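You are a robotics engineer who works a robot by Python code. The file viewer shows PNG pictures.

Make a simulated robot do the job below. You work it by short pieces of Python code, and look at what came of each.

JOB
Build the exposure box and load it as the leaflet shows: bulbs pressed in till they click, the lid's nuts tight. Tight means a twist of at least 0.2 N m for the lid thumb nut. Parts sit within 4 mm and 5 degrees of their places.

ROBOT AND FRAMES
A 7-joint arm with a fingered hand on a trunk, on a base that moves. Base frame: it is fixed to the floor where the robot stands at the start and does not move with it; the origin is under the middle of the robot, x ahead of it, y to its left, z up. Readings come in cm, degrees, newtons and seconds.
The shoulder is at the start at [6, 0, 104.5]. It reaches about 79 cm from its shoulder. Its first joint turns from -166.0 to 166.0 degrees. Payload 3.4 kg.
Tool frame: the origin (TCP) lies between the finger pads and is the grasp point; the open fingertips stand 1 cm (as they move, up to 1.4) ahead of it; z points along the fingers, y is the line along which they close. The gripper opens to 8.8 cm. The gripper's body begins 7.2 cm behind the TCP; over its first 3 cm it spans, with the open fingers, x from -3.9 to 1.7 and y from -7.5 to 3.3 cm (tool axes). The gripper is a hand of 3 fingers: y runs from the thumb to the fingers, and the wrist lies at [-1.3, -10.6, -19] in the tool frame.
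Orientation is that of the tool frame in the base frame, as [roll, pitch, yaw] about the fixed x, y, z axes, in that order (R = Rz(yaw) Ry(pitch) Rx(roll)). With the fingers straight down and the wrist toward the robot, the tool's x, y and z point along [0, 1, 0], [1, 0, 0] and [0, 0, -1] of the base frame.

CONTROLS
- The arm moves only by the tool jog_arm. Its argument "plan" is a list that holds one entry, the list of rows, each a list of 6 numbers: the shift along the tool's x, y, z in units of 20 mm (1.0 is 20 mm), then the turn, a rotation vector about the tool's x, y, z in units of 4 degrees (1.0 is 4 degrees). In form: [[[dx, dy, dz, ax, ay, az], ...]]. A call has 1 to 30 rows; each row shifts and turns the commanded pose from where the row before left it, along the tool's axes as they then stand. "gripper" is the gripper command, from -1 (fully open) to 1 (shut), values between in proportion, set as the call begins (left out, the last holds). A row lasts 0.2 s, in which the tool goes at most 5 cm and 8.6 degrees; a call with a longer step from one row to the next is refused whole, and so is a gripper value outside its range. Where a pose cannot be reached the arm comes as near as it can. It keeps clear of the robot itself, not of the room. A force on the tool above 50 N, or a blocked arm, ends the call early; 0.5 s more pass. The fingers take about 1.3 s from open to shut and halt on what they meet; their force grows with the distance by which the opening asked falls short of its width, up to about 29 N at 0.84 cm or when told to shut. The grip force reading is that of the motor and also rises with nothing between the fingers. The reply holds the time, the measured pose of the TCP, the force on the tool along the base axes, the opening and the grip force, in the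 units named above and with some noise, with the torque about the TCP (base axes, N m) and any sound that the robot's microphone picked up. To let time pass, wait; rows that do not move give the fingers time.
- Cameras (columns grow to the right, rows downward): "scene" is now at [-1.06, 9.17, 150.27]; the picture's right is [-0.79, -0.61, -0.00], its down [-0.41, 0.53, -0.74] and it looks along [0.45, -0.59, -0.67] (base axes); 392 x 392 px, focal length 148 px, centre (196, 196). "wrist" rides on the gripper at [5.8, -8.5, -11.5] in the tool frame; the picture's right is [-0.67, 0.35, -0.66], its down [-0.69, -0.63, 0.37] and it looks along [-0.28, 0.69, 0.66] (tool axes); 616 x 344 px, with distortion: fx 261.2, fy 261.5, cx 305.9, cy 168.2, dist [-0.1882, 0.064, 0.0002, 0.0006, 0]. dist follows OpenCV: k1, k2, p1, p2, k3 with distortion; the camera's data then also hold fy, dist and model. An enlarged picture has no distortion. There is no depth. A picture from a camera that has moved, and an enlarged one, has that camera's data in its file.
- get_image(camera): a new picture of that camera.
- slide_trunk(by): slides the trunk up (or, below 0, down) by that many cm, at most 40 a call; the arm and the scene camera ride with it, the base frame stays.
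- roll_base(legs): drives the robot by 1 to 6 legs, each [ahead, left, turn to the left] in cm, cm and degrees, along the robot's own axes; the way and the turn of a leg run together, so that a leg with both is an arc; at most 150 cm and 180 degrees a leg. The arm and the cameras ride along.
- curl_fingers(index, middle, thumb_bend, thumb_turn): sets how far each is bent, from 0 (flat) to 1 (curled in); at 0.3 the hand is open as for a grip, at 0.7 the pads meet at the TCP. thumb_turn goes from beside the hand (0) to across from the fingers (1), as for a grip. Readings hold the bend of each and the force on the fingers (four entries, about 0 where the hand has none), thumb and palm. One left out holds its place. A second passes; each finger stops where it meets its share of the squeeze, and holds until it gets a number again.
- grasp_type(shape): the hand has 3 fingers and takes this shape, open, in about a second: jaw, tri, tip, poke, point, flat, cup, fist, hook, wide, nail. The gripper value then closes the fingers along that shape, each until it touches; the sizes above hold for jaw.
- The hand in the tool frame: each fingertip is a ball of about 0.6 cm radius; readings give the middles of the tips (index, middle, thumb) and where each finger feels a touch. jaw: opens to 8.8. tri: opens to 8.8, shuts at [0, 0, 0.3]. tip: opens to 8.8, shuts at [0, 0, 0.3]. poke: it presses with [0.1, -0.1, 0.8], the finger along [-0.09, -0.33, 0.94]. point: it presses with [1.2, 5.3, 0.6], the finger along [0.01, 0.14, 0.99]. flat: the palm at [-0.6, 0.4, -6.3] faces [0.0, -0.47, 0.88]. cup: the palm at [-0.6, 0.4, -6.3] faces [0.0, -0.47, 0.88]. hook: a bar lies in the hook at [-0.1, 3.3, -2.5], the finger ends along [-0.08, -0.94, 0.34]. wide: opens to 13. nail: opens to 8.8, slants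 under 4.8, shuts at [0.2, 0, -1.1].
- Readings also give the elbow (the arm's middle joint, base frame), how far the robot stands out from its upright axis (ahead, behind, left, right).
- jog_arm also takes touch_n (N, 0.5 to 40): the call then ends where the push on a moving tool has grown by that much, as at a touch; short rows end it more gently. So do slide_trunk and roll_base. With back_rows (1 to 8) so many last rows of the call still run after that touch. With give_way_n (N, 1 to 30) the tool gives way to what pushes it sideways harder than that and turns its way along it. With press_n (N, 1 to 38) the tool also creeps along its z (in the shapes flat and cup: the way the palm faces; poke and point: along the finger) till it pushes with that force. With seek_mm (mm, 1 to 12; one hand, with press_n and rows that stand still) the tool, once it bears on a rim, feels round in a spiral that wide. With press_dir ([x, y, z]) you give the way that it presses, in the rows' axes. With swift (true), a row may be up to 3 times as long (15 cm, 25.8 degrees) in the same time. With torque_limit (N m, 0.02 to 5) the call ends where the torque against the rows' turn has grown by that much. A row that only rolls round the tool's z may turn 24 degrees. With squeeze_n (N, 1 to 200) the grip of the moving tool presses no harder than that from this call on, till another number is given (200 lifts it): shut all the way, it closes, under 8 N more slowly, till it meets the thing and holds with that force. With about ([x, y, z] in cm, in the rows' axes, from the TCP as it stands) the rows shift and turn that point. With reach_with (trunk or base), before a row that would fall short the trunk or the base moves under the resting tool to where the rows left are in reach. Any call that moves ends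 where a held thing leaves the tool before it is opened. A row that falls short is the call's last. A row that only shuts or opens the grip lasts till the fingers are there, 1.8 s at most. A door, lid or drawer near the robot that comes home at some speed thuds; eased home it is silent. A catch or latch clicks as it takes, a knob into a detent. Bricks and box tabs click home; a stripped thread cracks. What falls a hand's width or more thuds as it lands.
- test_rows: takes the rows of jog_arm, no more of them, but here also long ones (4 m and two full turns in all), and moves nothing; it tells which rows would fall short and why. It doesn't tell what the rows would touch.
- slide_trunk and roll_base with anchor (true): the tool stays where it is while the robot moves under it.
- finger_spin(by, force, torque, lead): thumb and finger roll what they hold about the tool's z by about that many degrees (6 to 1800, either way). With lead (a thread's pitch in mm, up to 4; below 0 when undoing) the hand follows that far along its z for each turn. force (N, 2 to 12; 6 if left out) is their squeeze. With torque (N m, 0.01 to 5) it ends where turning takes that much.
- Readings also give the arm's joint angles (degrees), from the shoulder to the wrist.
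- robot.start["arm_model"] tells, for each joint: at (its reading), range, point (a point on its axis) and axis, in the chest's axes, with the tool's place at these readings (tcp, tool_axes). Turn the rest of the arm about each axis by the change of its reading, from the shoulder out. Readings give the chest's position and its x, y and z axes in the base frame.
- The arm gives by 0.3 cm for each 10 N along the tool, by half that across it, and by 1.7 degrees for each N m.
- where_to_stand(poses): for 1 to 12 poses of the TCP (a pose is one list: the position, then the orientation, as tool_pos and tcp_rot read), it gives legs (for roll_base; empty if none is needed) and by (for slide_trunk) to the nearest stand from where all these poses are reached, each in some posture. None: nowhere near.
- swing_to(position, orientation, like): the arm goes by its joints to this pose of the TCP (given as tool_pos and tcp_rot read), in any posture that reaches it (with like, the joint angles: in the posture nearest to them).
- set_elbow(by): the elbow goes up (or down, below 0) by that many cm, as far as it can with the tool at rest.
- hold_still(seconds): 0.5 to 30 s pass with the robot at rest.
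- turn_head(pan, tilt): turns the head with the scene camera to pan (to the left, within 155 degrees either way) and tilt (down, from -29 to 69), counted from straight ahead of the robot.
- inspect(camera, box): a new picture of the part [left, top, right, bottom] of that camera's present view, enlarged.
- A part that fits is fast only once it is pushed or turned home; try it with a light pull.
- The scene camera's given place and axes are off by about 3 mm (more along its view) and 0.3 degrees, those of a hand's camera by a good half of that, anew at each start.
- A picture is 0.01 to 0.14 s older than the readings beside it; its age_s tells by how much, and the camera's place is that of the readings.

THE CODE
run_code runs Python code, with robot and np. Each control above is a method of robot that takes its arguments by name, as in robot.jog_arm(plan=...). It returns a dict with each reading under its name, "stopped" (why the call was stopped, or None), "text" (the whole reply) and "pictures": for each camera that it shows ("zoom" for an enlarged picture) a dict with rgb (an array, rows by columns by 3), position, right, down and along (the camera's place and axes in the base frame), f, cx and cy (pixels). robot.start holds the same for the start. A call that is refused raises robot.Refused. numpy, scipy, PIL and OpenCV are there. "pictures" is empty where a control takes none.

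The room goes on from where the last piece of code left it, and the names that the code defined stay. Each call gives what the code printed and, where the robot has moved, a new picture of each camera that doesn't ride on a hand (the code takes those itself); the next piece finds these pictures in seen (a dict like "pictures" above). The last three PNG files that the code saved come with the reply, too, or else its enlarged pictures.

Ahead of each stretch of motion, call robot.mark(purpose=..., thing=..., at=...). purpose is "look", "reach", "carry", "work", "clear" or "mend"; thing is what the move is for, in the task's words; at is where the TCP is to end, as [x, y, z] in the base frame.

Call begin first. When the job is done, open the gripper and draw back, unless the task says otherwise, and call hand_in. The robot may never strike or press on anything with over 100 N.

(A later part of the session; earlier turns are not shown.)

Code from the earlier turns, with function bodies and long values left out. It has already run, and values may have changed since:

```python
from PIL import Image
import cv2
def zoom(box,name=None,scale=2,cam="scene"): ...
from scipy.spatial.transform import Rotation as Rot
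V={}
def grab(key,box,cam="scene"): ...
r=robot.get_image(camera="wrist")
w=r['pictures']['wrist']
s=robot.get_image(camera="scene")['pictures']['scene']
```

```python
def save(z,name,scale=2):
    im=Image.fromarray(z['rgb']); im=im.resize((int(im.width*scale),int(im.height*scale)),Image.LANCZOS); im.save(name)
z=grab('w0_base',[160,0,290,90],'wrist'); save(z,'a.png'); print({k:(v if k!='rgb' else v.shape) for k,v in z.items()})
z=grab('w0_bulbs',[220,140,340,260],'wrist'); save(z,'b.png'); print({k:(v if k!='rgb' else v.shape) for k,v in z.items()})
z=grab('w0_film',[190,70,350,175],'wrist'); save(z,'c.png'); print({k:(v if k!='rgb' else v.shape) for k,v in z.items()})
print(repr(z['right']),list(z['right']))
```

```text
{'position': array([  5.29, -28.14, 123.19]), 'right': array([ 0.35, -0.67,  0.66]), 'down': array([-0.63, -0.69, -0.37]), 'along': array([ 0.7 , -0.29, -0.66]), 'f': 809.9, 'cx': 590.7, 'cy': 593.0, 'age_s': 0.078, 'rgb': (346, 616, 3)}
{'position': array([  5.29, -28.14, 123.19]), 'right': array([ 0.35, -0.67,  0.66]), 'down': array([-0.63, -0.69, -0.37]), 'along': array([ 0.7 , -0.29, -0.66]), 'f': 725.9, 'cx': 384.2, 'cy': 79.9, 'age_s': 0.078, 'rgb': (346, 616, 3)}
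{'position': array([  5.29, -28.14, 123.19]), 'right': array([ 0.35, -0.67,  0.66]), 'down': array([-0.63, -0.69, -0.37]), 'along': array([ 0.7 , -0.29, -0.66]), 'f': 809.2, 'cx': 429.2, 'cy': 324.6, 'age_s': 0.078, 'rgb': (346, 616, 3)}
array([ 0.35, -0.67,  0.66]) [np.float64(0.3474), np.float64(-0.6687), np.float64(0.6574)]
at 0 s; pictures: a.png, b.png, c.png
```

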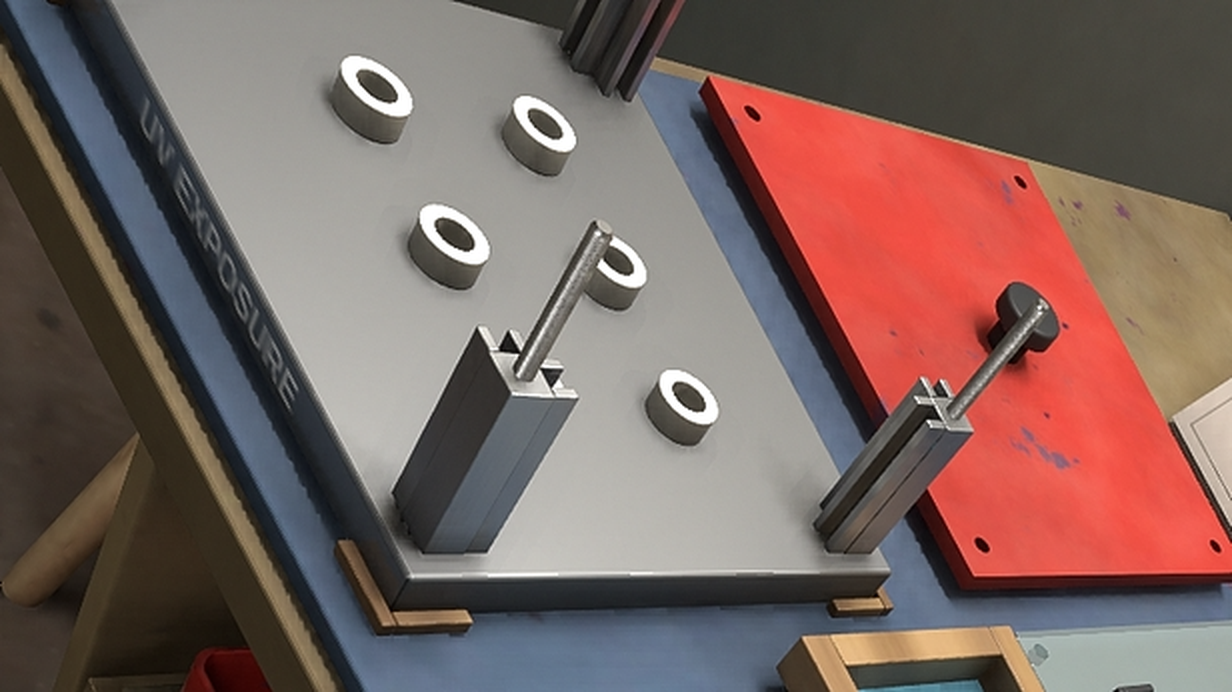

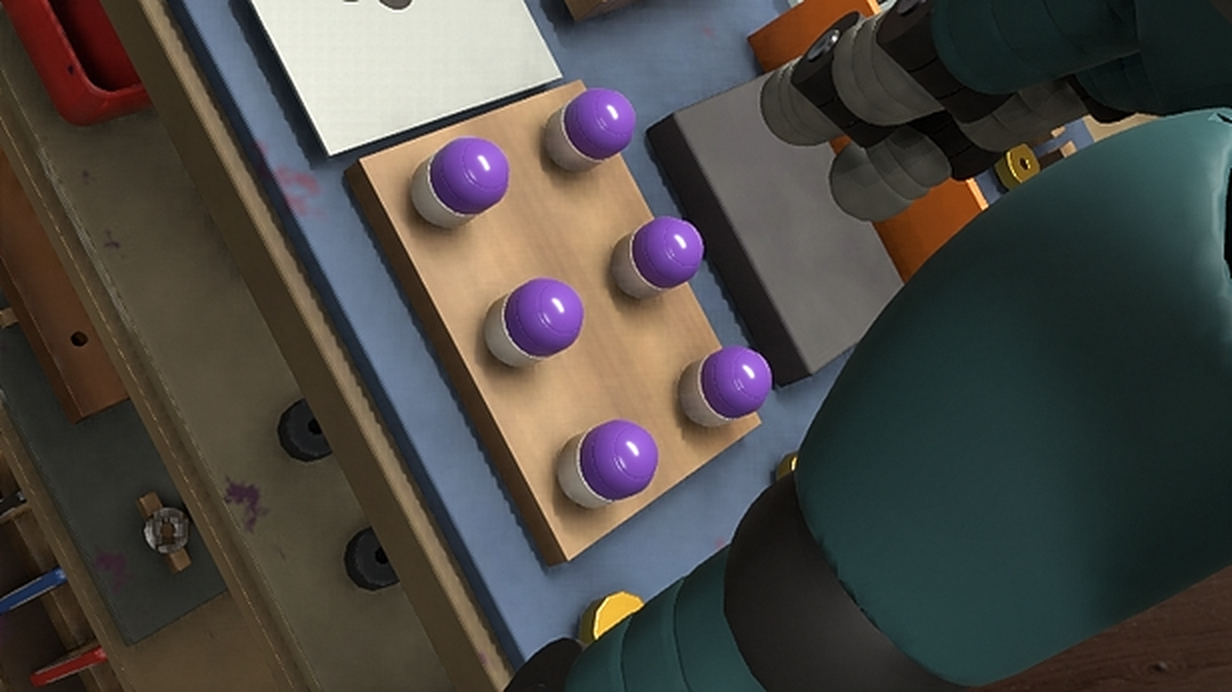

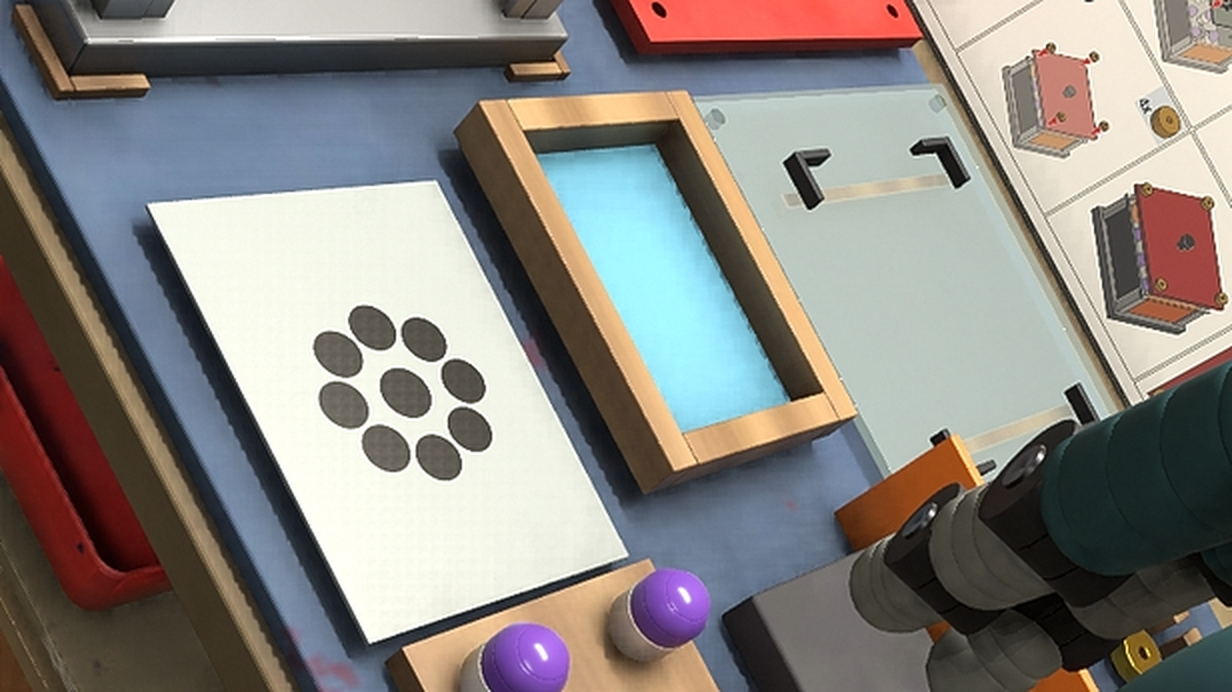

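```python
def ray(z,u,v,s=1):
    if isinstance(z,str): z=V[z]
    u=u/s; v=v/s
    x=(u-z['cx'])/z['f']; y=(v-z['cy'])/z.get('fy',z['f'])
    if 'dist' in z and z.get('dist') is not None:
        p=cv2.undistortPoints(np.array([[[x,y]]],float),np.eye(3),np.array(z['dist'],float)).ravel(); x,y=p
    d=x*np.array(z['right'])+y*np.array(z['down'])+np.array(z['along'])
    return np.array(z['position'],float),d/np.linalg.norm(d)
def tri(*rays):
    A=np.zeros((3,3)); b=np.zeros(3)
    for o,d in rays:
        M=np.eye(3)-np.outer(d,d); A+=M; b+=M@o
    p=np.linalg.solve(A,b)
    e=[np.linalg.norm((np.eye(3)-np.outer(d,d))@(p-o)) for o,d in rays]
    return p,np.round(max(e),2)
def onz(r,h):
    o,d=r; return o+d*(h-o[2])/d[2]
def proj(z,P,s=1):
    if isinstance(z,str): z=V[z]
    P=np.atleast_2d(P)-np.array(z['position'])
    x=P@np.array(z['right']); y=P@np.array(z['down']); w=P@np.array(z['along'])
    x=x/w;y=y/w
    if z.get('dist') is not None:
        k=z['dist']; r2=x*x+y*y; f=1+k[0]*r2+k[1]*r2*r2
        x,y=x*f+2*k[2]*x*y+k[3]*(r2+2*x*x),y*f+k[2]*(r2+2*y*y)+2*k[3]*x*y
    return np.stack([x*z['f']+z['cx'],y*z.get('fy',z['f'])+z['cy']],1)*s
C=[('A1','s0_base',384,446,'w0_base',544,123),('A2','s0_base',564,379,'w0_base',617,263),('A3','s0_base',737,316,'w0_base',688,396),
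('B1','s0_base',407,596,'w0_base',374,87),('B2','s0_base',599,521,'w0_base',454,235),
('rodNR','s0_base',905,286,'w0_base',601,228),('rodFR','s0_lid',988,433,'w0_base',1042,305),
('filmFL','s0_film',262,614,'w0_film',437,181),('filmFR','s0_film',806,414,'w0_film',628,556),('filmNR','s0_film',988,707,'w0_film',370,643),('filmNL','s0_film',408,941,'w0_film',147,204),
('lidhNL','s0_lid',226,868,'w0_base',752,113),('lidhFL','s0_lid',179,475,'w0_base',1020,182),('lidhFR','s0_lid',906,264,'w0_base',1215,546),
('frFL','s0_film',32,270,'w0_film',688,91),('frFR','s0_film',549,98,'w0_film',857,414),('frNR','s0_film',699,340,'w0_film',675,471),('frNL','s0_film',152,541,'w0_film',480,101),
('glhFL','s0_glass',162,368,'w0_film',939,101),('glhNL','s0_glass',308,703,'w0_film',717,116),('glFL','s0_glass',122,359,'w0_film',946,84),
('baseNR','s0_base',1047,556,'w0_base',410,575),('baseFR','s0_base',879,146,'w0_base',889,569),
('blbFL','s0_right',433,854,'w0_bulbs',600,122),('blbNL','s0_right',519,980,'w0_bulbs',471,175),('blbNR','s0_right',802,867,'w0_bulbs',619,459),('blbFR','s0_right',706,751,'w0_bulbs',736,381),
('boardNL','s0_right',492,1092,'w0_bulbs',358,160),('boardNR','s0_right',884,931,'w0_bulbs',567,561),
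('padNL','s0_right',387,782,'w0_bulbs',672,117),('padNR','s0_right',673,680,'w0_bulbs',810,375),
]
P0={}
for n,a,u,v,b,u2,v2 in C:
    p,e=tri(ray(a,u,v,3),ray(b,u2,v2,2)); P0[n]=p; print(n,p,e)
```

```text
A1 [61.74 -3.28 83.65] 0.12
A2 [59.59 -8.46 83.48] 0.1
A3 [ 57.06 -13.56  83.7 ] 0.12
B1 [56.18 -0.64 83.46] 0.08
B2 [53.79 -5.85 83.56] 0.11
rodNR [ 44.25 -13.27  95.04] 0.09
rodFR [ 59.81 -20.32  95.14] 0.07
filmFL [ 50.36 -23.16  81.46] 0.17
filmFR [ 43.76 -36.69  81.68] 0.16
filmNR [ 33.86 -32.08  81.56] 0.22
filmNL [ 40.28 -18.49  81.5 ] 0.16
lidhNL [75.96 -4.22 82.15] 0.04
lidhFL [ 91.64 -11.28  82.2 ] 0.02
lidhFR [ 82.54 -30.53  82.41] 0.06
frFL [ 63.02 -26.74  83.29] 0.16
frFR [ 56.46 -40.24  83.57] 0.13
frNR [ 46.67 -35.83  83.4 ] 0.16
frNL [ 52.94 -22.21  83.31] 0.14
glhFL [ 81.03 -35.3   81.99] 0.06
glhNL [ 65.56 -28.28  81.9 ] 0.07
glFL [ 82.63 -34.98  81.93] 0.17
baseNR [ 42.31 -14.    82.61] 0.21
baseFR [ 60.48 -22.06  82.62] 0.13
blbFL [ 41.22 -38.36  84.11] 0.16
blbNL [ 35.48 -35.8   83.93] 0.16
blbNR [ 30.88 -45.54  84.13] 0.18
blbFR [ 36.69 -48.12  84.21] 0.17
boardNL [ 34.32 -32.88  81.86] 0.14
boardNR [ 28.15 -46.75  81.67] 0.19
padNL [ 45.71 -41.13  82.58] 0.08
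padNR [ 40.66 -51.7   82.82] 0.17
at 0 s; pictures: none, as the robot has not moved
```

```python
TH=np.radians(-24.4); OT=np.array([56.7,-7.15,0.])
RT=Rot.from_euler('z',TH).as_matrix()
def toT(p): return (np.asarray(p,float)-OT)@RT
def toB(p): return np.asarray(p,float)@RT.T+OT
for n,p in P0.items(): print(n,toT(p))
print('robot',toT([0,0,0]))
z=grab('s0_walls',[172,165,204,199]); save(z,'a.png',3)
z=grab('s0_postFL',[100,208,118,228]); save(z,'b.png',3)
z=grab('w0_post',[200,18,240,70],'wrist'); save(z,'c.png',2)
```

```text
A1 [ 2.99  5.6  83.65]
A2 [ 3.17  0.   83.48]
A3 [ 2.97 -5.69 83.7 ]
B1 [-3.17  5.72 83.46]
B2 [-3.18 -0.02 83.56]
rodNR [ -8.81 -10.72  95.04]
rodFR [  8.27 -10.71  95.14]
filmFL [  0.84 -17.2   81.46]
filmFR [  0.42 -32.24  81.68]
filmNR [-10.51 -32.14  81.56]
filmNL [-10.27 -17.11  81.5 ]
lidhNL [16.33 10.62 82.15]
lidhFL [33.52 10.67 82.2 ]
lidhFR [ 33.19 -10.61  82.41]
frFL [ 13.85 -15.23  83.29]
frFR [ 13.45 -30.23  83.57]
frNR [  2.72 -30.26  83.4 ]
frNL [  2.79 -15.27  83.31]
glhFL [ 33.79 -15.58  81.99]
glhNL [ 16.8  -15.58  81.9 ]
glFL [ 35.11 -14.63  81.93]
baseNR [-10.27 -12.18  82.61]
baseFR [  9.6  -12.01  82.62]
blbFL [ -1.2  -34.81  84.11]
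blbNL [ -7.5  -34.86  83.93]
blbNR [ -7.65 -45.62  84.13]
blbFR [ -1.29 -45.58  84.21]
boardNL [ -9.75 -32.68  81.86]
boardNR [ -9.64 -47.86  81.67]
padNL [  4.03 -35.49  82.58]
padNR [  3.79 -47.2   82.82]
robot [-54.59 -16.91   0.  ]
at 0 s; pictures: a.png, b.png, c.png
```

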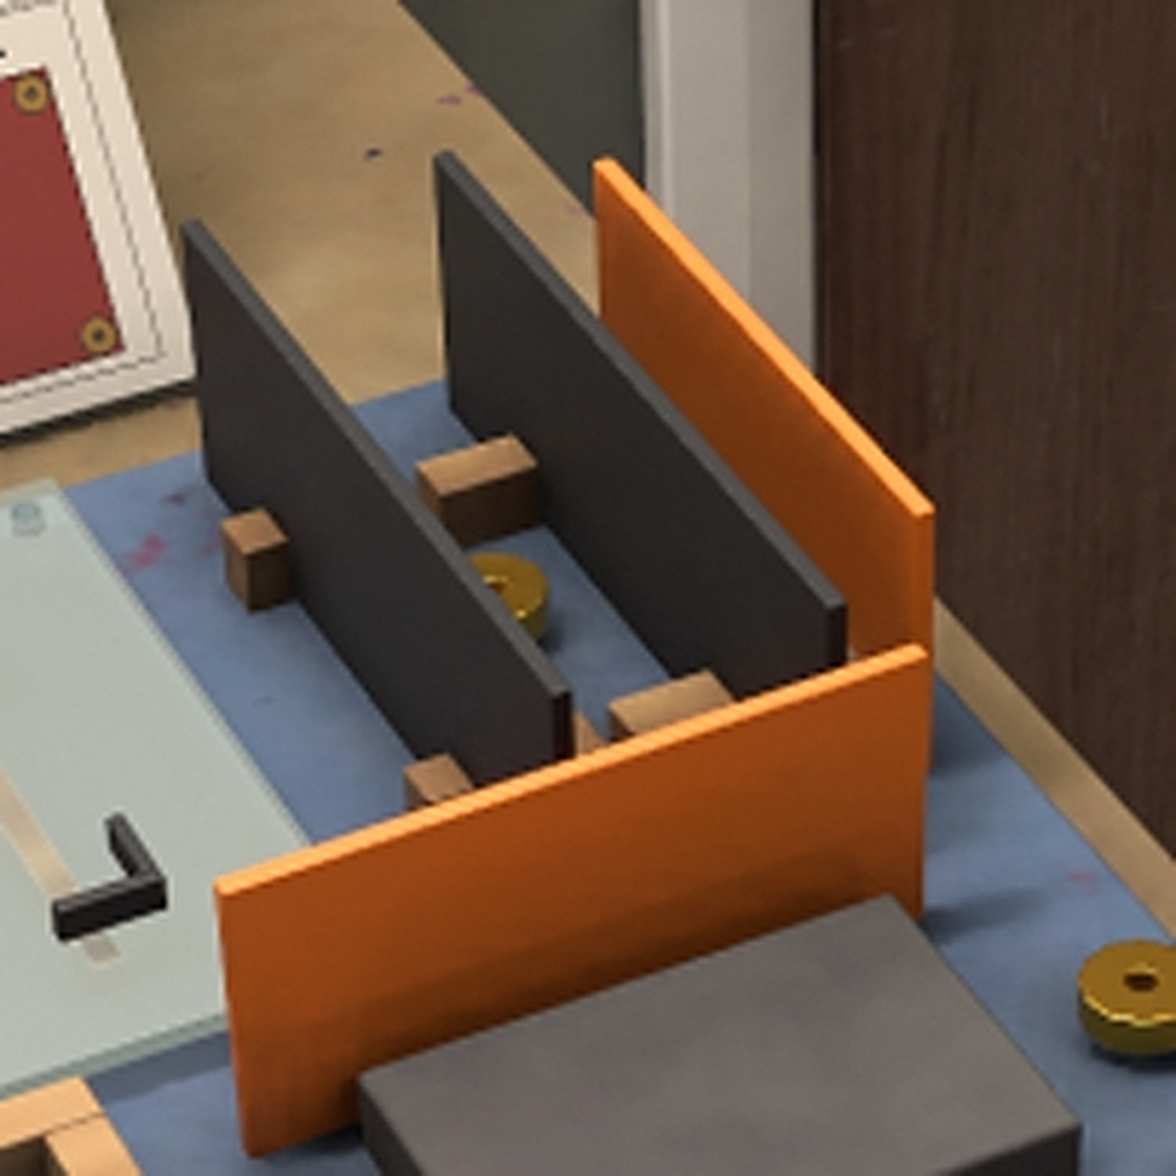

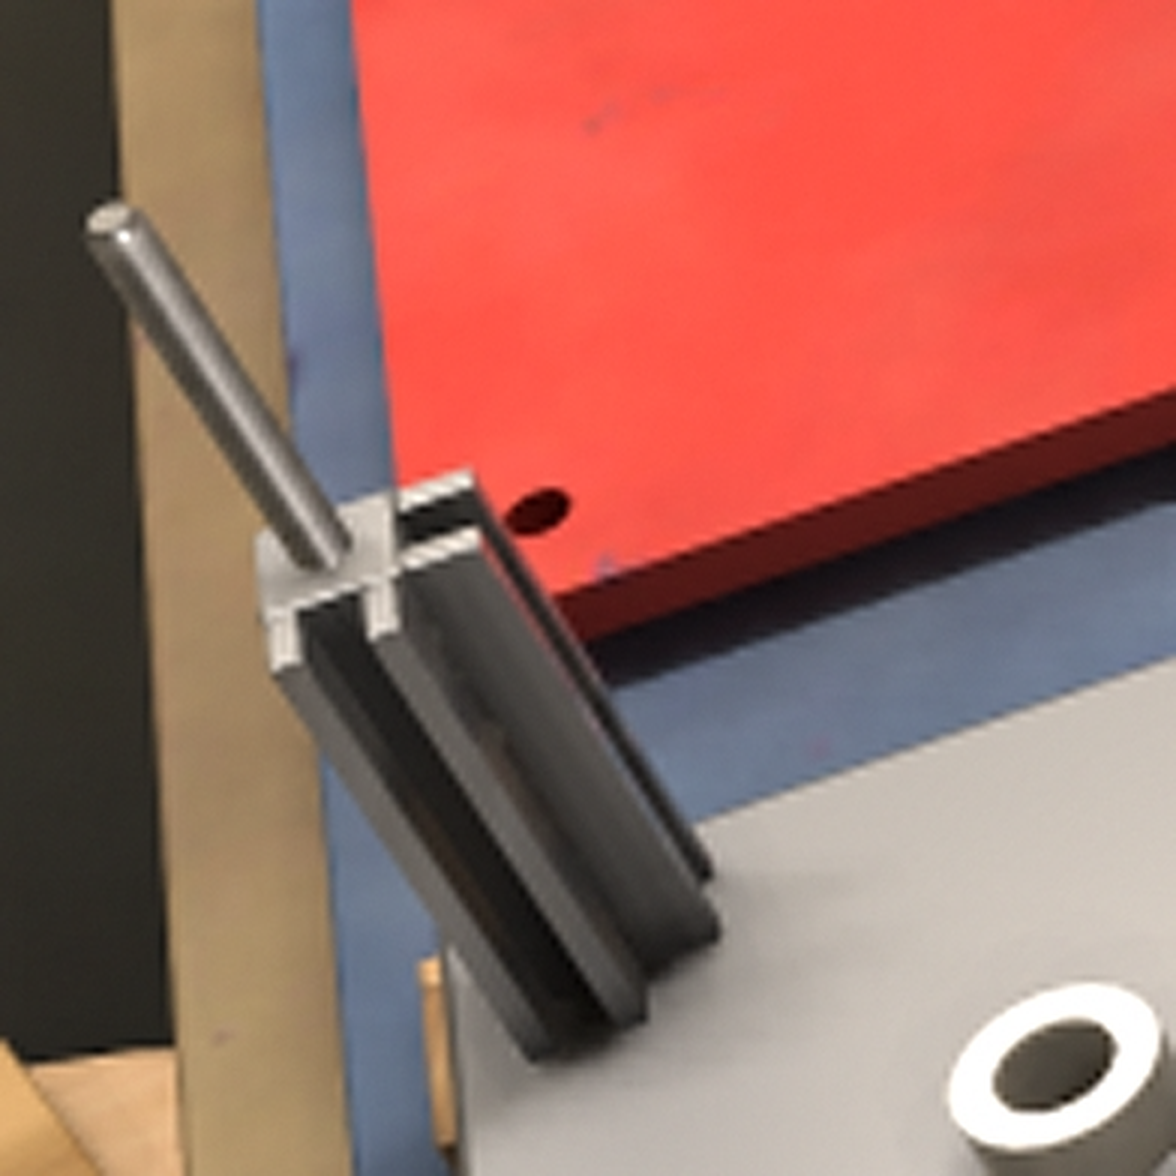

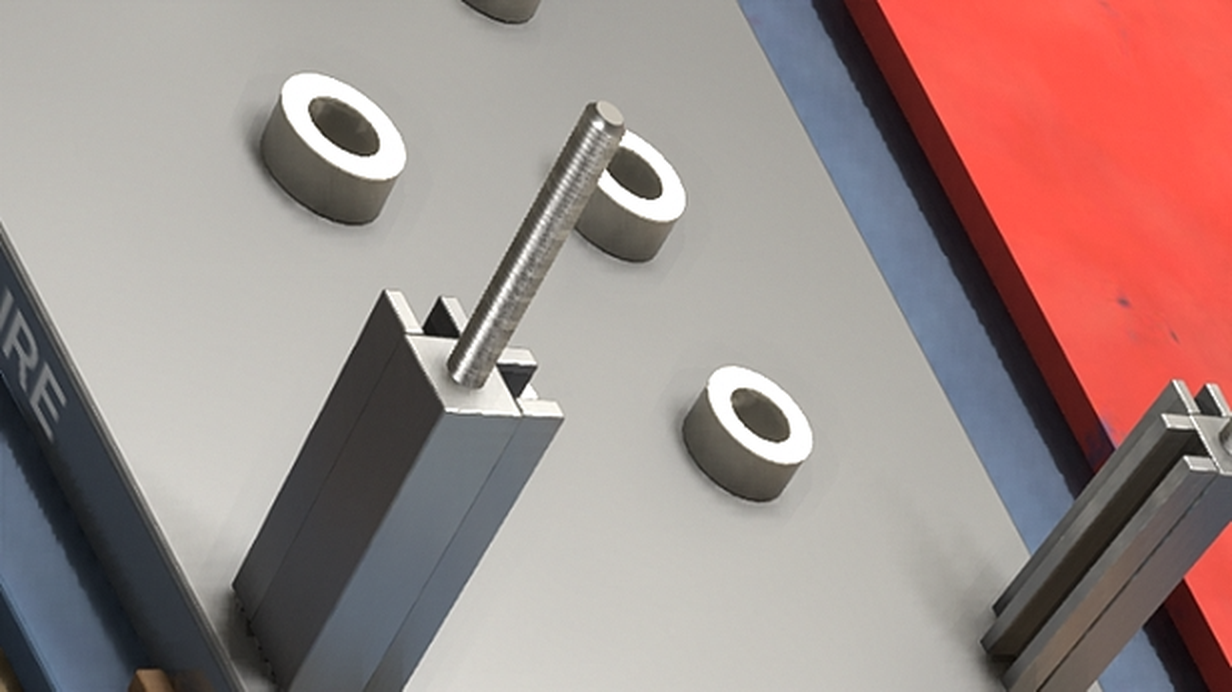

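```python
def vert(rb,zb,rt):
    """height of top point above bottom point lying at height zb"""
    pb=onz(rb,zb); p,e=tri((pb,np.array([0,0,1.])),rt); return toT(pb),round(p[2],2),e
T=lambda k,u,v,s,h: toT(onz(ray(k,u,v,s),h))
# post NR in w0_base: bottom corner (423,552) top (509,393)
print('post',vert(ray('w0_base',423,552,2),82.6,ray('w0_base',509,394,2)))
print('postFL',vert(ray('s0_postFL',530,1062,3),82.6,ray('s0_postFL',273,671,3)))
# mat height: wood bracket bottom corner NR
print('mat',tri(ray('s0_base',1079,596,3),ray('w0_base',376,634,2)))
print('mat',tri(ray('s0_right',492,1114,3),ray('w0_bulbs',344,175,2)))
print('mat orange',tri(ray('s0_right',239,696,3),ray('w0_film',835,513,2)))
print('orange top',tri(ray('s0_walls',222,895,3),ray('w0_film',952,433,2)))
for zt in [90.2]:
  for n,(u,v) in dict(c=(444,412),e1=(563,418),e2=(554,401),e3=(533,366),e4=(528,350),f1=(386,290),f2=(402,290),f3=(439,297),f4=(456,297),g=(523,416),g2=(407,335)).items(): print(n,T('w0_post',u,v,2,zt))
for n,(u,v) in dict(a=(281,88),b=(406,164),c=(308,103),d=(379,150)).items(): print(n,T('w0_post',u,v,2,83.6))
```

```text
post (array([ -9.21, -11.29,  82.6 ]), np.float64(89.54), np.float64(0.03))
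postFL (array([ 6.81, 11.22, 82.6 ]), np.float64(89.66), np.float64(0.02))
mat (array([ 41.61, -14.29,  80.52]), np.float64(0.14))
mat (array([ 34.46, -33.02,  80.47]), np.float64(0.13))
mat orange (array([ 54.55, -42.65,  80.74]), np.float64(0.13))
orange top (array([ 54.19, -42.39,  88.  ]), np.float64(0.16))
c [ -9.77 -11.86  90.2 ]
e1 [ -7.66 -11.78  90.2 ]
e2 [ -7.66 -11.47  90.2 ]
e3 [ -7.71 -10.84  90.2 ]
e4 [ -7.64 -10.55  90.2 ]
f1 [-9.67 -9.71 90.2 ]
f2 [-9.39 -9.68 90.2 ]
f3 [-8.78 -9.73 90.2 ]
f4 [-8.47 -9.69 90.2 ]
g [ -8.38 -11.81  90.2 ]
g2 [ -9.72 -10.51  90.2 ]
a [-3.97  0.67 83.6 ]
b [-2.1  -0.62 83.6 ]
c [-3.56  0.43 83.6 ]
d [-2.54 -0.4  83.6 ]
at 0 s; pictures: none, as the robot has not moved
```

```python
AM=robot.start['arm_model']
q_at=np.array(AM['at']); QR=np.array(AM['range']); JP=np.array(AM['point']); JA=np.array(AM['axis']); JA/=np.linalg.norm(JA,axis=1)[:,None]
tcp0=np.array(AM['tcp']); Rt0=np.array(AM['tool_axes']).T
U,_,Vt=np.linalg.svd(Rt0); Rt0=U@Vt
def fk(q,full=False):
    R=np.eye(3); t=np.zeros(3); pts=[]; axs=[]
    for i in range(7):
        pts.append(R@JP[i]+t); axs.append(R@JA[i])
        Ri=Rot.from_rotvec(JA[i]*np.radians(q[i]-q_at[i])).as_matrix()
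        t=t+R@(JP[i]-Ri@JP[i]); R=R@Ri
    if full: return R@tcp0+t,R@Rt0,np.array(pts),np.array(axs)
    return R@tcp0+t,R@Rt0
def ik(p,R,q0,it=150,w0=0.0):
    q=np.array(q0,float)
    for k in range(it):
        pp,RR,pts,axs=fk(q,True)
        e=np.r_[p-pp,20*Rot.from_matrix(R@RR.T).as_rotvec()]
        if np.linalg.norm(e)<0.01: break
        J=np.vstack([np.cross(axs,pp-pts).T,20*axs.T])
        dq=np.degrees(J.T@np.linalg.solve(J@J.T+1.0*np.eye(6),e))
        m=np.abs(dq).max()
        if m>10: dq*=10/m
        q=np.clip(q+dq,QR[:,0],QR[:,1])
    return q,np.linalg.norm(e)
print(fk(q_at,True)[2])
print(fk(np.zeros(7),True))
def Rdown(yawT):
    """fingers straight down; tool y points along table heading yawT (0 = away from robot)"""
    a=TH+np.radians(yawT); y=np.array([np.cos(a),np.sin(a),0]); z=np.array([0,0,-1.]); return np.stack([np.cross(y,z),y,z],1)
def eul(R): return Rot.from_matrix(R).as_euler('xyz',degrees=True)
def pose(pT,R): return [float(x) for x in list(toB(pT))+list(eul(R))]
poses=[pose([-7.5,-45.6,84],Rdown(0)),pose([3,5.7,85],Rdown(0)),pose([25,0,85],Rdown(0)),pose([25,-40,87],Rdown(90)),pose([25,-40,87],Rdown(-90)),pose([-8.5,10.7,96],Rdown(0)),pose([8.5,10.7,96],Rdown(0)),pose([0,10.7,96],Rdown(90)),pose([-8.5,0,105],Rdown(0))]
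r=robot.where_to_stand(poses=poses); print(r['text'])
# table edge
for n,(u,v) in dict(tNL=(115,1093),mNL=(184,1019)).items(): print(n,T('s0_base',u,v,3,80.5 if n[0]=='m' else 79.7))
for n,(u,v) in dict(tNR=(1101,962),mNR=(1044,948),tFR=(281,54)).items(): print(n,T('s0_right',u,v,3,80.5 if n[0]=='m' else 79.7))
for n,(u,v) in dict(b1f=(192,222),b1n=(562,691),b2f=(443,153),b2n=(836,603),o1f=(603,160),o1n=(925,515),o2l=(218,888),o2r=(923,648)).items(): print(n,T('s0_walls',u,v,3,87.7))
for n,(u,v) in dict(n1=(705,604),n2=(780,691),n3=(949,885),n4=(372,395)).items(): print(n,T('s0_right',u,v,3,81.5))
```

```text
[[  6.1    0.   -15.32]
 [  6.11   0.     0.03]
 [  2.93  -0.49   7.15]
 [ -3.66  -4.93  23.9 ]
 [ -2.26 -14.95  26.78]
 [  3.56 -35.25  26.27]
 [  7.77 -35.26  20.68]]
(array([ 9.17,  1.26, 78.66]), array([[ 0. , -0.8,  0.6],
       [ 1. ,  0. , -0. ],
       [-0. ,  0.6,  0.8]]), array([[  6.1 ,   0.  , -15.32],
       [  6.11,   0.  ,   0.03],
       [  6.12,  -0.01,   7.84],
       [  9.56,  -0.01,  26.06],
       [  6.15,  -0.01,  36.01],
       [  6.17,  -0.01,  57.13],
       [  6.18,  -0.01,  64.13]]), array([[-0.,  0., -1.],
       [-0.,  1.,  0.],
       [ 0., -0.,  1.],
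       [-0.,  1.,  0.],
       [ 0., -0.,  1.],
       [ 0.,  1.,  0.],
       [ 0.,  0.,  1.]]))
legs: None
by: None
tNL [-13.08  15.79  79.7 ]
mNL [-12.28  13.69  80.5 ]
tNR [-13.25 -54.83  79.7 ]
mNR [-12.31 -52.95  80.5 ]
tFR [ 58.52 -54.84  79.7 ]
b1f [ 34.58 -41.68  87.7 ]
b1n [ 15.08 -41.62  87.7 ]
b2f [ 34.57 -47.87  87.7 ]
b2n [ 15.09 -47.82  87.7 ]
o1f [ 32.57 -50.98  87.7 ]
o1n [ 16.93 -50.89  87.7 ]
o2l [ 12.61 -33.17  87.7 ]
o2r [ 12.93 -48.67  87.7 ]
n1 [  8.04 -51.14  81.5 ]
n2 [  2.35 -51.11  81.5 ]
n3 [ -9.   -51.11  81.5 ]
n4 [ 26.7 -45.4  81.5]
at 0 s; pictures: scene
```

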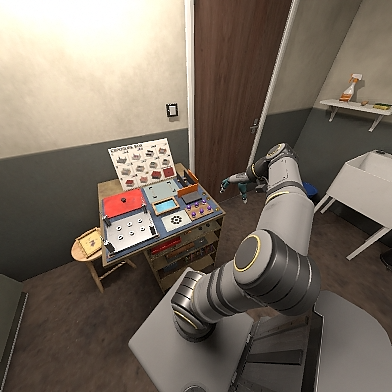

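```python
r=robot.get_image(camera="wrist"); print(r['text']); print(r.keys())
for i in range(4):
    r=robot.get_image(camera="wrist"); w=r['pictures']['wrist']
    print([list(map(float,w[k])) for k in ('position','right','along')], r.get('tool_pos'), r.get('time'))
z=zoom([215,140,300,210],'a.png',3)
z=zoom([215,168,255,208],'b.png',3)
```

```text
taken
dict_keys(['stopped', 'text', 'taken', 'pictures'])
[[5.29, -28.14, 123.19], [0.3474, -0.6687, 0.6574], [0.6951, -0.2869, -0.6592]] None None
[[5.29, -28.14, 123.19], [0.3474, -0.6687, 0.6574], [0.6951, -0.2869, -0.6592]] None None
[[5.29, -28.14, 123.19], [0.3474, -0.6687, 0.6574], [0.6951, -0.2869, -0.6592]] None None
[[5.29, -28.14, 123.19], [0.3474, -0.6687, 0.6574], [0.6951, -0.2869, -0.6592]] None None
at 0 s; pictures: a.png, b.png
```

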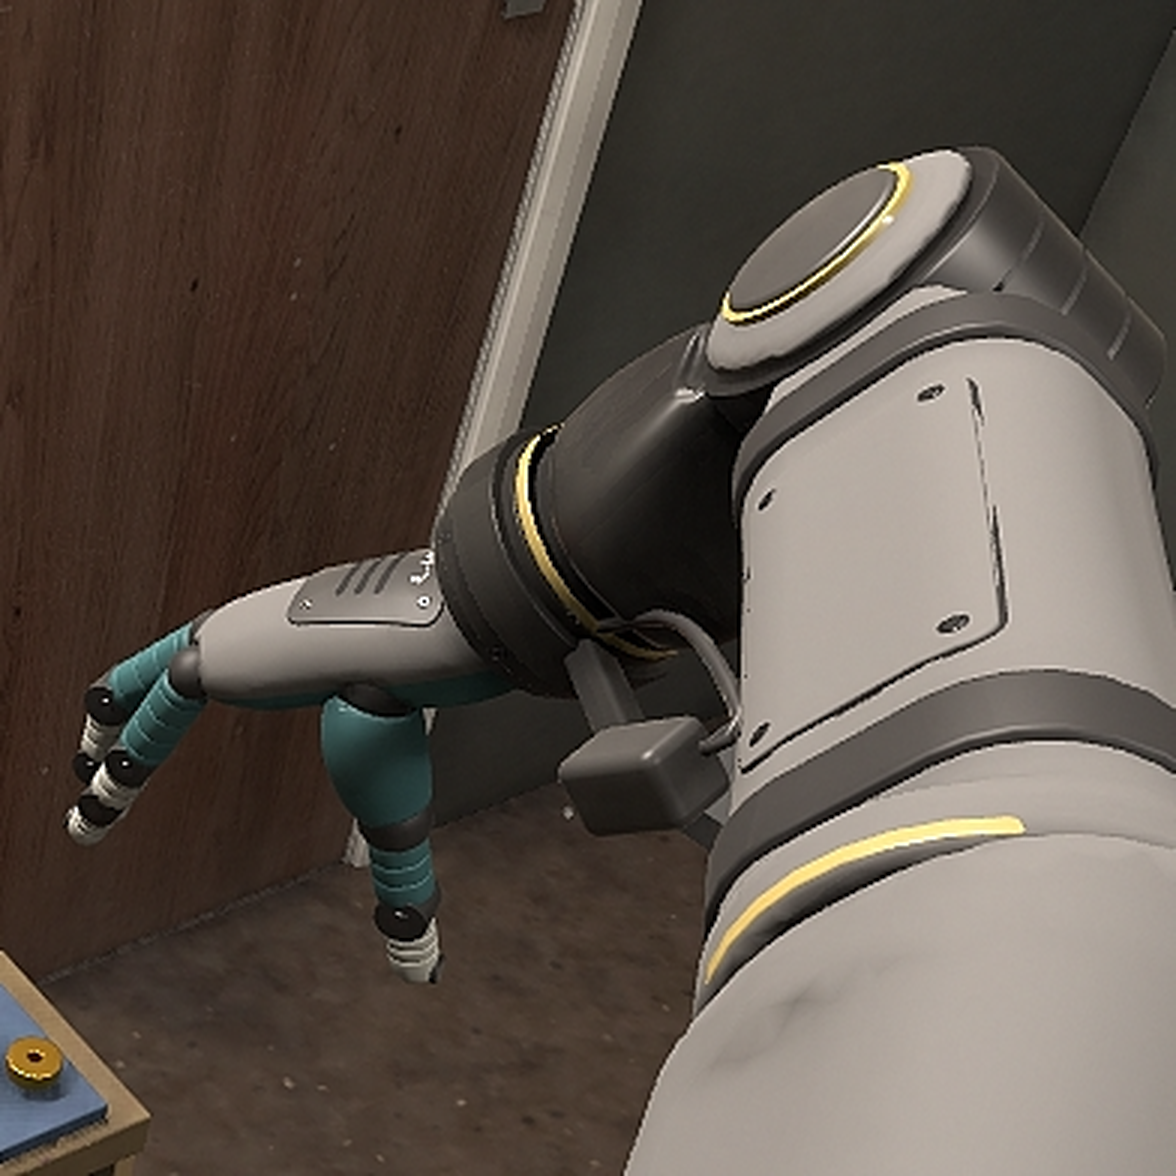

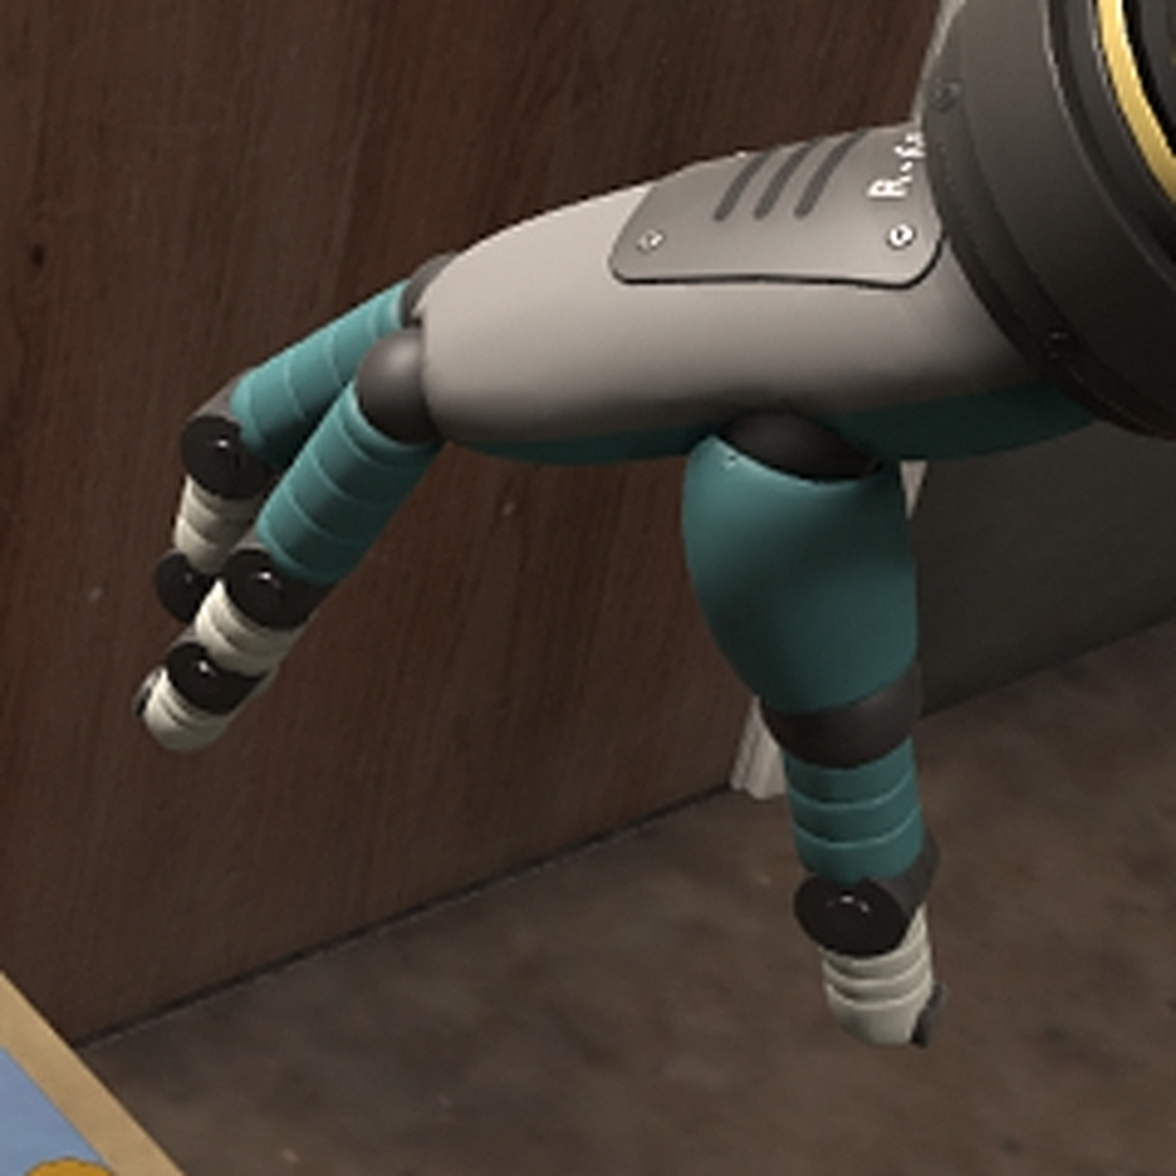

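```python
from scipy.spatial.transform import Slerp
LOG=[]; S={'r':robot.start}
def Rof(r): return Rot.from_euler('xyz',r['tcp_rot'],degrees=True).as_matrix()
S['p']=np.array(robot.start['tool_pos'],float); S['R']=Rof(robot.start)
def yawT(R):
    y=RT.T@R[:,1]; return np.degrees(np.arctan2(y[1],y[0]))
def gw(w): return float(np.clip(1-2*w/8.8,-1,1))
def show(r,full=False):
    if full: print(r['text']); return
    t=r['text']
    known=('time','tool_pos','tcp_rot','contact_force','ft_torque','grip_width','gripper_force','shape','bend','finger forces','fingertips','joint angles','elbow','trunk travel','robot x','stands out','chest','head pan')
    extra=[l for l in t.split('\n') if not l.startswith(known)]
    R=Rof(r); zt=RT.T@R[:,2]
    print('t%.1f'%r['time'],'T',toT(r['tool_pos']),'yaw %.1f'%yawT(R),'z',np.round(zt,3).tolist(),'F',np.array(r['contact_force'])@RT,'M',np.array(r['ft_torque'])@RT,'w',r['grip_width'],'gf',r['gripper_force'],'stop:',r['stopped'],'|',' / '.join(extra))
def rec(r):
    S['r']=r; LOG.append({k:v for k,v in r.items() if k!='pictures'}); return r
def rows_of(poses,p,R):
    rows=[]
    for p1,R1 in poses:
        rows.append([float(x) for x in np.r_[R.T@(p1-p)/2,Rot.from_matrix(R.T@R1).as_rotvec(degrees=True)/4]]); p,R=p1,R1
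    return rows
def path(wps,p0,R0,v=4.0,w=7.0,blend=3.0,acc=1.5,vend=None):
    """wps: list of (base pos,R); smooth rows"""
    P=[np.array(p0,float)]+[np.array(a,float) for a,_ in wps]; Rs=[R0]+[b for _,b in wps]
    L=[max(np.linalg.norm(P[i+1]-P[i]),Rot.from_matrix(Rs[i].T@Rs[i+1]).magnitude()*57.3*v/w,1e-4) for i in range(len(wps))]
    s=np.r_[0,np.cumsum(L)]; sl=Slerp(s,Rot.from_matrix(Rs)); P=np.array(P)
    def at(x):
        h=min(blend,x,s[-1]-x); xs=np.clip(x+np.linspace(-h,h,9),0,s[-1])
        return np.stack([np.interp(xs,s,P[:,k]) for k in range(3)],1).mean(0),sl(xs).mean().as_matrix()
    n=1
    while True:
        st=np.array([min(v,acc*(i+0.7),(vend or acc)*(n-i-0.3)) for i in range(n)])
        if st.sum()>=s[-1]: break
        n+=1
    xs=np.cumsum(st)*s[-1]/st.sum(); xs[-1]=s[-1]
    return [at(x) for x in xs]
def sync():
    S['p']=np.array(S['r']['tool_pos'],float); S['R']=Rof(S['r'])
def run(poses,quiet=False,still=0,**kw):
    rows=rows_of(poses,S['p'],S['R'])+[[0.]*6]*still
    while rows:
        r=rec(robot.jog_arm(plan=[rows[:30]],**kw)); rows=rows[30:]
        if r['stopped']: break
    if r['stopped'] or 'press_n' in kw or 'give_way_n' in kw: sync()
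    elif poses: S['p'],S['R']=poses[-1]
    if not quiet: show(r)
    return r
def go(*wps,v=4.0,w=7.0,blend=3.0,acc=1.5,vend=None,test=False,**kw):
    """waypoints in table frame: (pT,R or yaw)"""
    W=[(toB(a),Rdown(b) if np.isscalar(b) else b) for a,b in wps]
    ps=path(W,S['p'],S['R'],v,w,blend,acc,vend)
    if test:
        rows=rows_of(ps,S['p'],S['R']); print(len(rows),robot.test_rows(plan=[rows[:30]])['text']); return
    return run(ps,**kw)
def mark(purpose,thing,pT): robot.mark(purpose=purpose,thing=thing,at=[round(float(x),1) for x in toB(pT)])
def wpic(key,name=None):
    w=robot.get_image(camera='wrist')['pictures']['wrist']; w['read']={k:v for k,v in S['r'].items() if k!='pictures'}; V[key]=w
    if name: save(w,name)
    return w
go(([-7.6,-34.9,91],0),test=True)
mark('reach','bulb',[-7.6,-34.9,84])
r=go(([-7.6,-34.9,91],0),gripper=gw(4.4)); show(r,True)
w=wpic('w1','a.png'); print(w['position'],toT(w['position']))
```

```text
10 every row is in reach
fingertips at the last pose, as now bent (base frame): [[40.2, -37.4, 90.9], [39.7, -38.7, 90.8], [31.0, -33.8, 91.0]]
t2.6 T [ -7.38 -34.87  90.93] yaw -0.0 z [0.002, -0.0, -1.0] F [-0.12  0.5  -0.2 ] M [-0.    0.01  0.01] w 4.35 gf 0.2 stop: None | joints allow a turn about the tool's z of: [10.0, -120.0]
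time: 2.6
tool_pos: [35.57, -35.86, 90.93]
tcp_rot: [179.9, 0.0, 65.6]
contact_force: [0.1, 0.5, -0.2]
ft_torque: [0.0, 0.01, 0.01]
grip_width: 4.35
gripper_force: 0.2
shape: jaw
bend: [0.5, 0.5, 0.5, 1.0]
finger forces: [0.0, 0.0, 0.0, 0.0, 0.1, 0.0]
fingertips: [[0.54, 2.8, 0.31], [-0.86, 2.8, 0.33], [-0.01, -2.88, 0.31]]
joint angles: [-78.5, -29.0, -130.7, 110.5, 0.3, 18.7, -37.9]
elbow: [5.68, -14.37, 126.16]
joints allow a turn about the tool's z of: [10.0, -120.0]
trunk travel left (down, up): [-51.8, 7.2]
robot x, y, heading: [0.18, 0.1, -0.0]
stands out: [40.6, 24.5, 23.7, 39.8]
chest position: [-0.04, -0.09, 104.48]
chest axes: [[1.0, 0.0, 0.0007], [0.0, 1.0, 0.0001], [-0.0007, -0.0001, 1.0]]
head pan, tilt: [-52.4, 42.0]
[ 30.16 -27.14 102.45] [-15.91 -29.17 102.45]
at 3 s; pictures: scene, a.png
```

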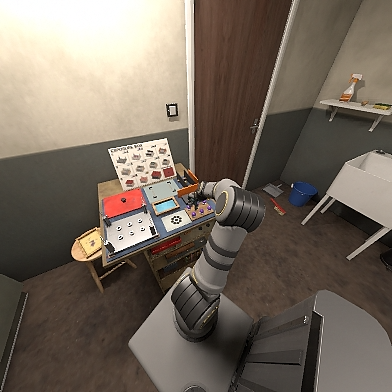

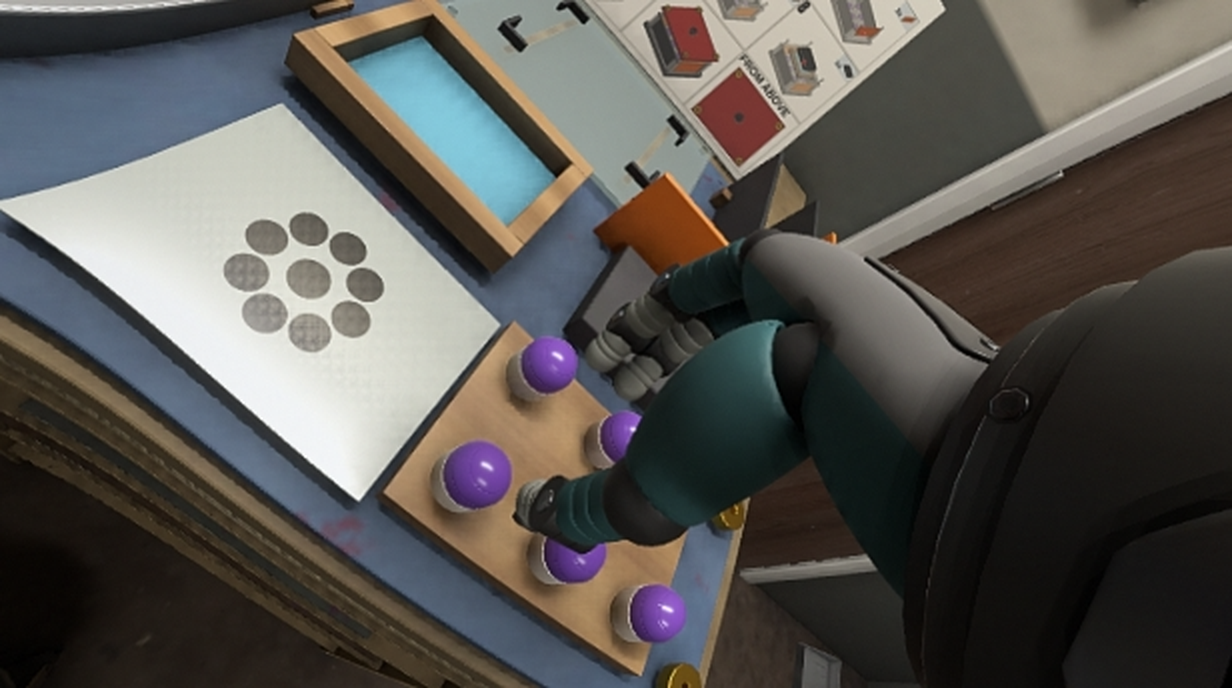

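```python
z=grab('w1_b1',[205,210,275,265],'wrist'); save(z,'a.png')
z=grab('w1_bulbs',[200,150,360,335],'wrist'); save(z,'b.png')
z=grab('w1_film',[0,40,260,260],'wrist'); save(z,'c.png')
```

```text
at 3 s; pictures: a.png, b.png, c.png
```

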